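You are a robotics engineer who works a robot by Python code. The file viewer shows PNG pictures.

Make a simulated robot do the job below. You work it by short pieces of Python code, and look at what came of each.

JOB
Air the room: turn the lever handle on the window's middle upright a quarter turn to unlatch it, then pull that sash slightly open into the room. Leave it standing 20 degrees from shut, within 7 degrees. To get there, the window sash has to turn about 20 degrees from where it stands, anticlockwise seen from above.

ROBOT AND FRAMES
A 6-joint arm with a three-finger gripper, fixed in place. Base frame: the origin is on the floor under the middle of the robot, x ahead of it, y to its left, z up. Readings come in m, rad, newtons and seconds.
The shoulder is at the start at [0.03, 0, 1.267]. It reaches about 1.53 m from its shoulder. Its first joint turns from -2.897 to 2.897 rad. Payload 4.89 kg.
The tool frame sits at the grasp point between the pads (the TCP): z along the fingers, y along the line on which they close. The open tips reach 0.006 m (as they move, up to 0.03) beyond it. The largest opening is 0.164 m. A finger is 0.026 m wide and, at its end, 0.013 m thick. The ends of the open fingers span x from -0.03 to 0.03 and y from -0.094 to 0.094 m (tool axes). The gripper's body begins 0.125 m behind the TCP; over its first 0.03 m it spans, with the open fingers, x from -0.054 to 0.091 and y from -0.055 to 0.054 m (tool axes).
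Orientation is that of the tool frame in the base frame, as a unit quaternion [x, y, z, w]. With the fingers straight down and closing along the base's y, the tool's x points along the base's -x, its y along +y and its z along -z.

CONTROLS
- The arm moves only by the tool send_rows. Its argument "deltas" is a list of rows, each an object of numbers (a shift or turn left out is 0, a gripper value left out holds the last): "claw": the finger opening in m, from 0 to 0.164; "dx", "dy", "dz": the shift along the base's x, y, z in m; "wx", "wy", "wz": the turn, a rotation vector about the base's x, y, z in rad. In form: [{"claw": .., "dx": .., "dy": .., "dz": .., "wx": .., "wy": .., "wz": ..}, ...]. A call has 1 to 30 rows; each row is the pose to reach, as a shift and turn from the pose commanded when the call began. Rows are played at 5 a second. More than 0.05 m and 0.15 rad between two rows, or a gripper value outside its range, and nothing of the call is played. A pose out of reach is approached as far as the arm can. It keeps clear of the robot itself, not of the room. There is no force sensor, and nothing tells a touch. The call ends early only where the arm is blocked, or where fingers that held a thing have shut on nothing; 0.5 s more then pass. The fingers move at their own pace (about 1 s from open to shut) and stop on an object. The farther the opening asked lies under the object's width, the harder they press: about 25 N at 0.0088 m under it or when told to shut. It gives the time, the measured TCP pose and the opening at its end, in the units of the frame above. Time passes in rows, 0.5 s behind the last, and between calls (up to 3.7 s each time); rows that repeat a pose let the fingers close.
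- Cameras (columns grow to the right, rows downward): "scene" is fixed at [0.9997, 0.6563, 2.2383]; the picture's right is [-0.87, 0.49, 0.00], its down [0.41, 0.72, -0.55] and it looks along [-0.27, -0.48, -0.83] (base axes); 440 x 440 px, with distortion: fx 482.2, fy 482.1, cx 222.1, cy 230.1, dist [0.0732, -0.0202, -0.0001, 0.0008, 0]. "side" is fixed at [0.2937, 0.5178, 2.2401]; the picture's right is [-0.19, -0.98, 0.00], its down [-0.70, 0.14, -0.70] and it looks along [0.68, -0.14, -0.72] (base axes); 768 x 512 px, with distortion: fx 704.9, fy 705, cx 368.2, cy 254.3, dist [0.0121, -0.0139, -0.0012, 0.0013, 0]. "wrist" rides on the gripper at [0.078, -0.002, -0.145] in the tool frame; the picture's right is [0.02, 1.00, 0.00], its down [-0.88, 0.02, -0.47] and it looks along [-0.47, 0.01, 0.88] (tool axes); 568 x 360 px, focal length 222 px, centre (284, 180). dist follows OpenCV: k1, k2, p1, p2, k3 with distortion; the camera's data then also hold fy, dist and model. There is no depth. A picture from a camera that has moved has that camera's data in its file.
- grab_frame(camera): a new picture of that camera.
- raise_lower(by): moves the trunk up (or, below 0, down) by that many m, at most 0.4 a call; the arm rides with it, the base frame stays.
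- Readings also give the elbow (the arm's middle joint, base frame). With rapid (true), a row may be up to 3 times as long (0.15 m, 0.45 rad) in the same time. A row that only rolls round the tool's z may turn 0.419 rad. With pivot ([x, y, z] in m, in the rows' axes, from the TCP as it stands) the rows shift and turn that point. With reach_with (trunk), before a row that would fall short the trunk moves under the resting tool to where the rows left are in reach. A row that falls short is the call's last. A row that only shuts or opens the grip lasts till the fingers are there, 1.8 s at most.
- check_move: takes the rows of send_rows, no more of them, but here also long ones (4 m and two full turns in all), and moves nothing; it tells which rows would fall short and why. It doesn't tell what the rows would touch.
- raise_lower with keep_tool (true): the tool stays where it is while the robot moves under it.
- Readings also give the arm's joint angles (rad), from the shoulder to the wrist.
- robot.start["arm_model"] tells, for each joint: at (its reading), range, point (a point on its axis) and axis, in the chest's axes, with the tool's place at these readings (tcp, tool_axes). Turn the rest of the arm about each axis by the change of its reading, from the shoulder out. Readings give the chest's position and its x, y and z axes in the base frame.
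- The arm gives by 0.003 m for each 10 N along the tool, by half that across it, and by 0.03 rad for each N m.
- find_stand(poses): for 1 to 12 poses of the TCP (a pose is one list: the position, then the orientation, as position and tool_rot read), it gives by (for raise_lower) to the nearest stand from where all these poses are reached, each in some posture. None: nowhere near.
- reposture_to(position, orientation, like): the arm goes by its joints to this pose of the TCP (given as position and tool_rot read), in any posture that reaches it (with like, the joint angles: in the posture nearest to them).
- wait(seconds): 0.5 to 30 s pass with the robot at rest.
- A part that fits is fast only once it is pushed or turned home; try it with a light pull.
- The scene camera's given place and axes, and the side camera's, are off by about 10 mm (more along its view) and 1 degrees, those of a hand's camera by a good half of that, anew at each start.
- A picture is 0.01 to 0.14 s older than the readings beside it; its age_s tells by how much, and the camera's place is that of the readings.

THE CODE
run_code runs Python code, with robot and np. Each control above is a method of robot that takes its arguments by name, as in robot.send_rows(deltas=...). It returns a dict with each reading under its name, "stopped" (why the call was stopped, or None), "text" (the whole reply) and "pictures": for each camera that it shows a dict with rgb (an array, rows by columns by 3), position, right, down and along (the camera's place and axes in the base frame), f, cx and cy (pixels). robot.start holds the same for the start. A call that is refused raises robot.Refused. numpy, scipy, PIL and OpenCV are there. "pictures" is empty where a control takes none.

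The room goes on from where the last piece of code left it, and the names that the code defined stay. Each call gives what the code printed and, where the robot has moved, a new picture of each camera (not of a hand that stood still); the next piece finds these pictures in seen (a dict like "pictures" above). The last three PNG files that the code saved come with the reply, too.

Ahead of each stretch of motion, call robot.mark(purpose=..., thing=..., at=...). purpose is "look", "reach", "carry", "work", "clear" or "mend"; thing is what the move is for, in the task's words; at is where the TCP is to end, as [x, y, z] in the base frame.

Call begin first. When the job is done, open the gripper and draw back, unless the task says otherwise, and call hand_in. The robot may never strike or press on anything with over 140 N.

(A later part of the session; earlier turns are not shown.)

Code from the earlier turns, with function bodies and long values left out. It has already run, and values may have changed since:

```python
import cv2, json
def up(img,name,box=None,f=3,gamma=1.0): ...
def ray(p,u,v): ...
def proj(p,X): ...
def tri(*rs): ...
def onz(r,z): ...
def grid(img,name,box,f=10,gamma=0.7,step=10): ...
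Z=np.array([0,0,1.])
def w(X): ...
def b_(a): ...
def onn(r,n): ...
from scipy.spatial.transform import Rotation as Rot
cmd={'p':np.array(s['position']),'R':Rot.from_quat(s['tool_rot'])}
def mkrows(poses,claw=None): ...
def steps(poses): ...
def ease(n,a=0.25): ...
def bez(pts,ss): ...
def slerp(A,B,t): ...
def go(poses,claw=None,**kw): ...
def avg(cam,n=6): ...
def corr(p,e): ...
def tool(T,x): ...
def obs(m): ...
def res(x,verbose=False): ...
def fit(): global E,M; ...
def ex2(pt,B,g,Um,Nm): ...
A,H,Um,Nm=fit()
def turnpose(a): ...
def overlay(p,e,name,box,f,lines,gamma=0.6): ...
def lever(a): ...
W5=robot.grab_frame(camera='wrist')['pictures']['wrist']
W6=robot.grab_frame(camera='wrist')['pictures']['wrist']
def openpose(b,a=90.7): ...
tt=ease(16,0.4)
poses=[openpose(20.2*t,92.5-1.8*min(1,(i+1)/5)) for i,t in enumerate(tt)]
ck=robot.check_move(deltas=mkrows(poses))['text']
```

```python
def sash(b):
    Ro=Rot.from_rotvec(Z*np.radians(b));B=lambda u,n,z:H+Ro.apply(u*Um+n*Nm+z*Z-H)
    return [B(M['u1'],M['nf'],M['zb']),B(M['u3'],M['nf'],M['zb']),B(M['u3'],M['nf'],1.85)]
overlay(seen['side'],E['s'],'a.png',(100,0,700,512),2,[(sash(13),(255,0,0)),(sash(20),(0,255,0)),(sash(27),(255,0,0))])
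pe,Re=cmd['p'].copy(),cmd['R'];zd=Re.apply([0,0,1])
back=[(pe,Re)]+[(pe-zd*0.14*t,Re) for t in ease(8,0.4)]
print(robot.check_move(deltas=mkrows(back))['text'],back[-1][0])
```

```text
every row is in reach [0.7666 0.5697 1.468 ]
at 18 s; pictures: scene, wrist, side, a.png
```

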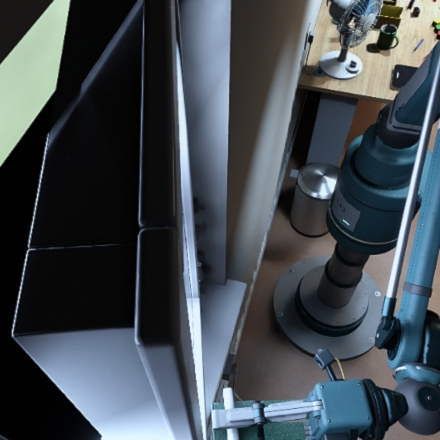

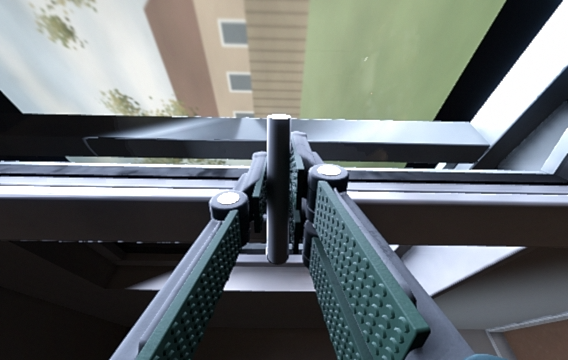

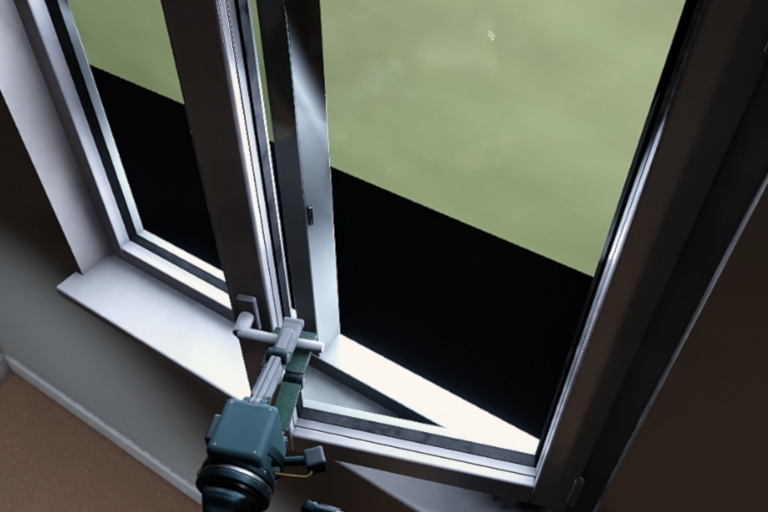

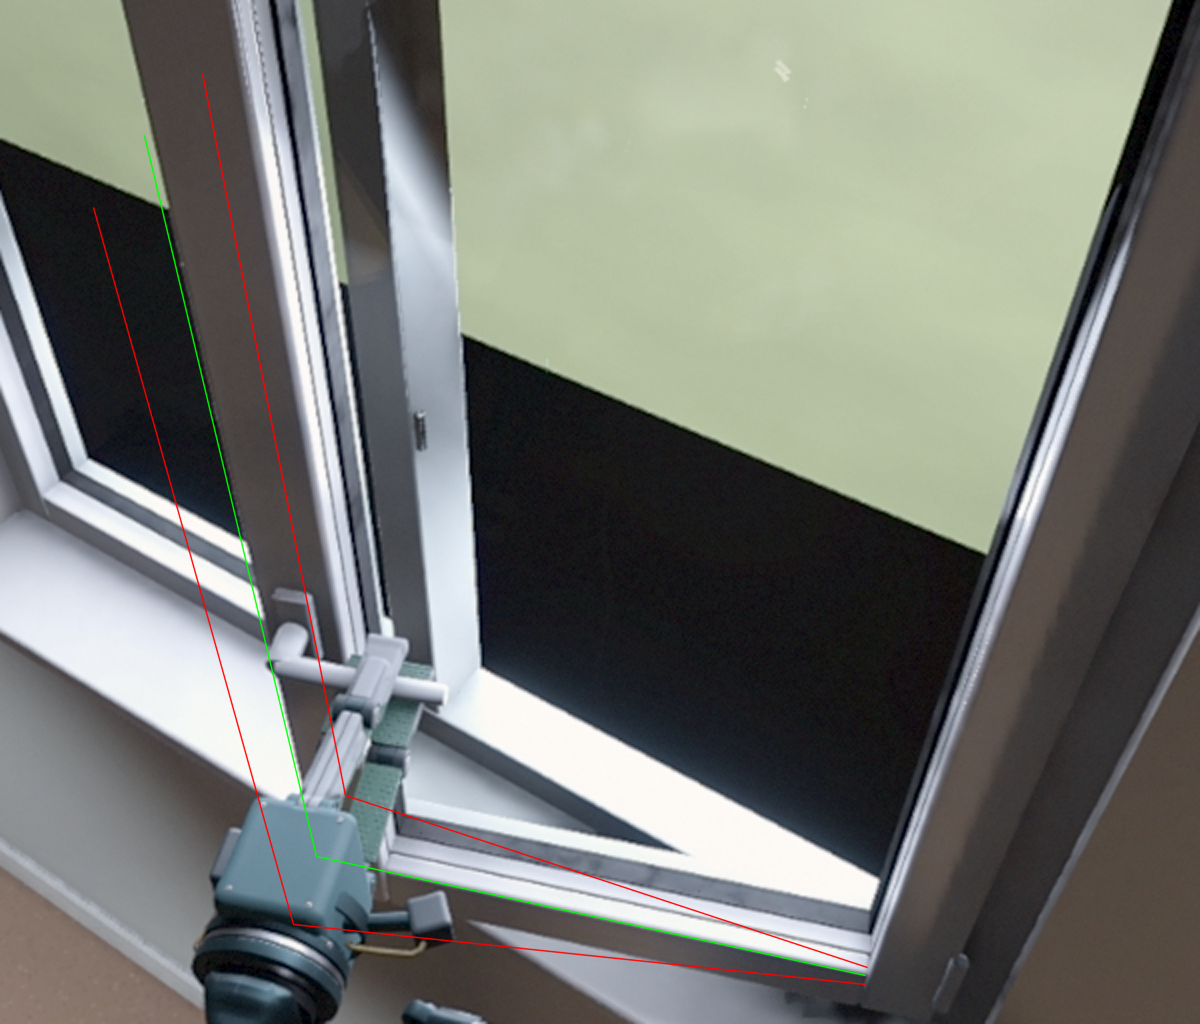

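```python
robot.mark(purpose='clear',thing='lever handle',at=[float(x) for x in back[-1][0]])
r8=go(back,[0.06,0.07,0.08,0.09,0.10,0.11,0.12,0.12,0.12])
p=robot.grab_frame(camera='side')['pictures']['side']
overlay(p,E['s'],'a.png',(100,0,700,512),2,[(sash(13),(255,0,0)),(sash(20),(0,255,0)),(sash(27),(255,0,0))])
```

```text
t: 20.8
position: [0.7659, 0.5693, 1.4677]
tool_rot: [0.386, -0.593, 0.598, -0.377]
gripper_width: 0.1194
joint angles: [-0.979, 0.51, 0.0, 2.189, -1.571, 1.408, -0.016]
elbow: [0.1892, 0.2398, 1.784]
joints allow a turn about the tool's z of: [2.967, -2.967]
trunk travel left (down, up): [-0.314, 0.076]
chest position: [0.0012, 0.0011, 1.2658]
chest axes: [[1.0, 0.0001, -0.0001], [-0.0001, 1.0, 0.0], [0.0001, 0.0, 1.0]]
stopped None w [ 0.9436 -0.1423  1.4677] err [-0.0008  0.0002 -0.0003] rot err [ 0.0006  0.0027 -0.0025]
at 21 s; pictures: scene, wrist, side, a.png
```

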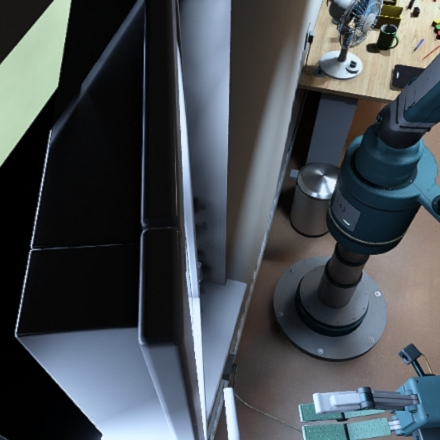

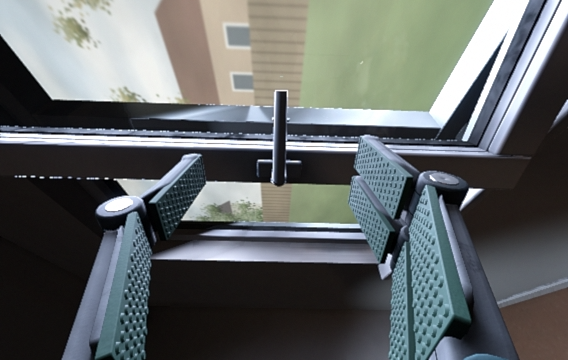

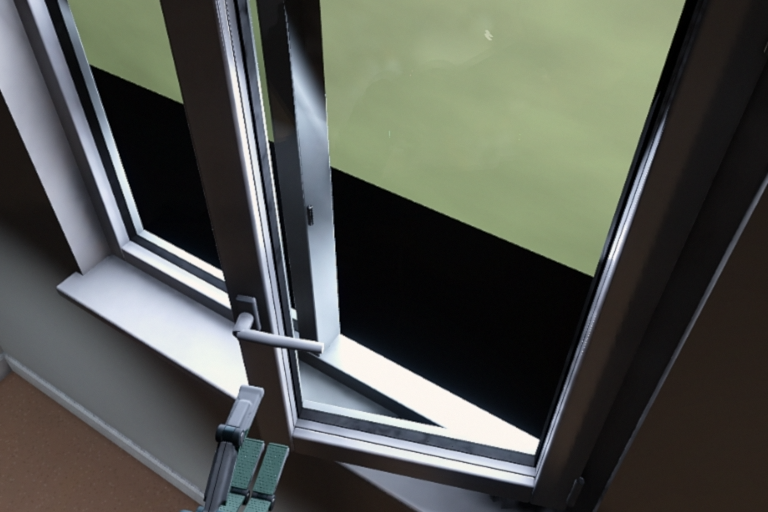

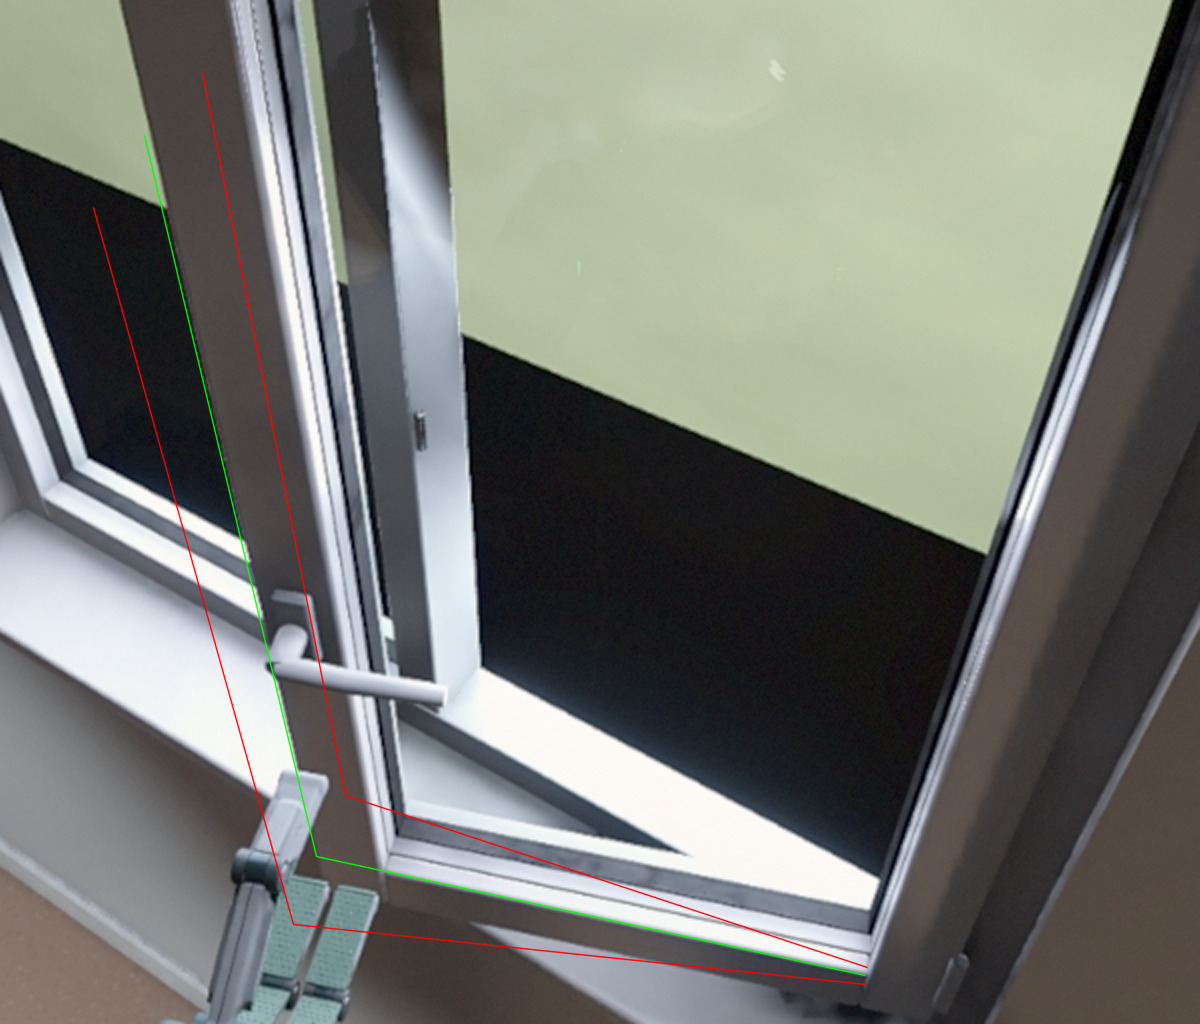

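```python
a=seen['scene']['rgb'].astype(float).mean(2)
robot.wait(seconds=1.5)
b=robot.grab_frame(camera='scene')['pictures']['scene']['rgb'].astype(float).mean(2)
print(cv2.phaseCorrelate(a[220:430,5:180],b[220:430,5:180]))
```

```text
((0.020170401079766975, -0.013127445504082402), 0.9942257571898764)
at 22 s; pictures: scene, wrist, side
```

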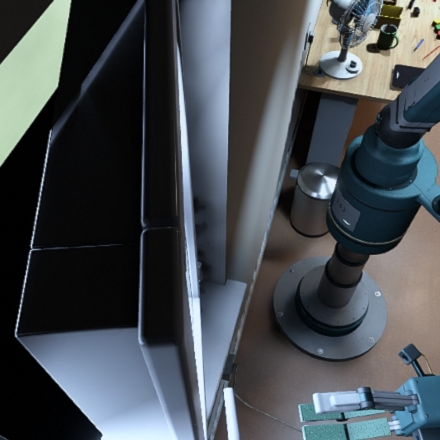

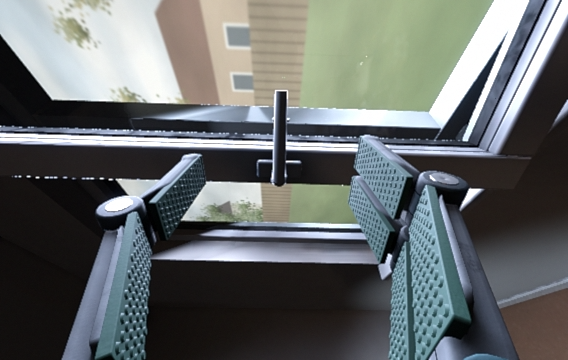

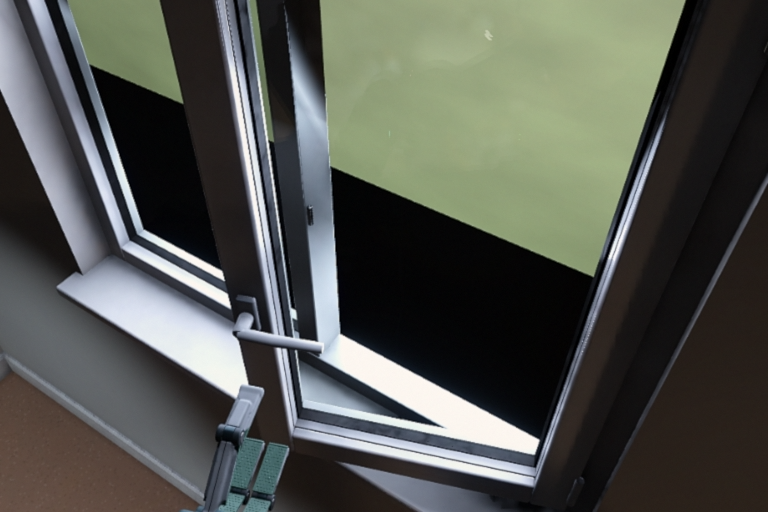

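Request:
hand_in()

```text
Handed in.
```

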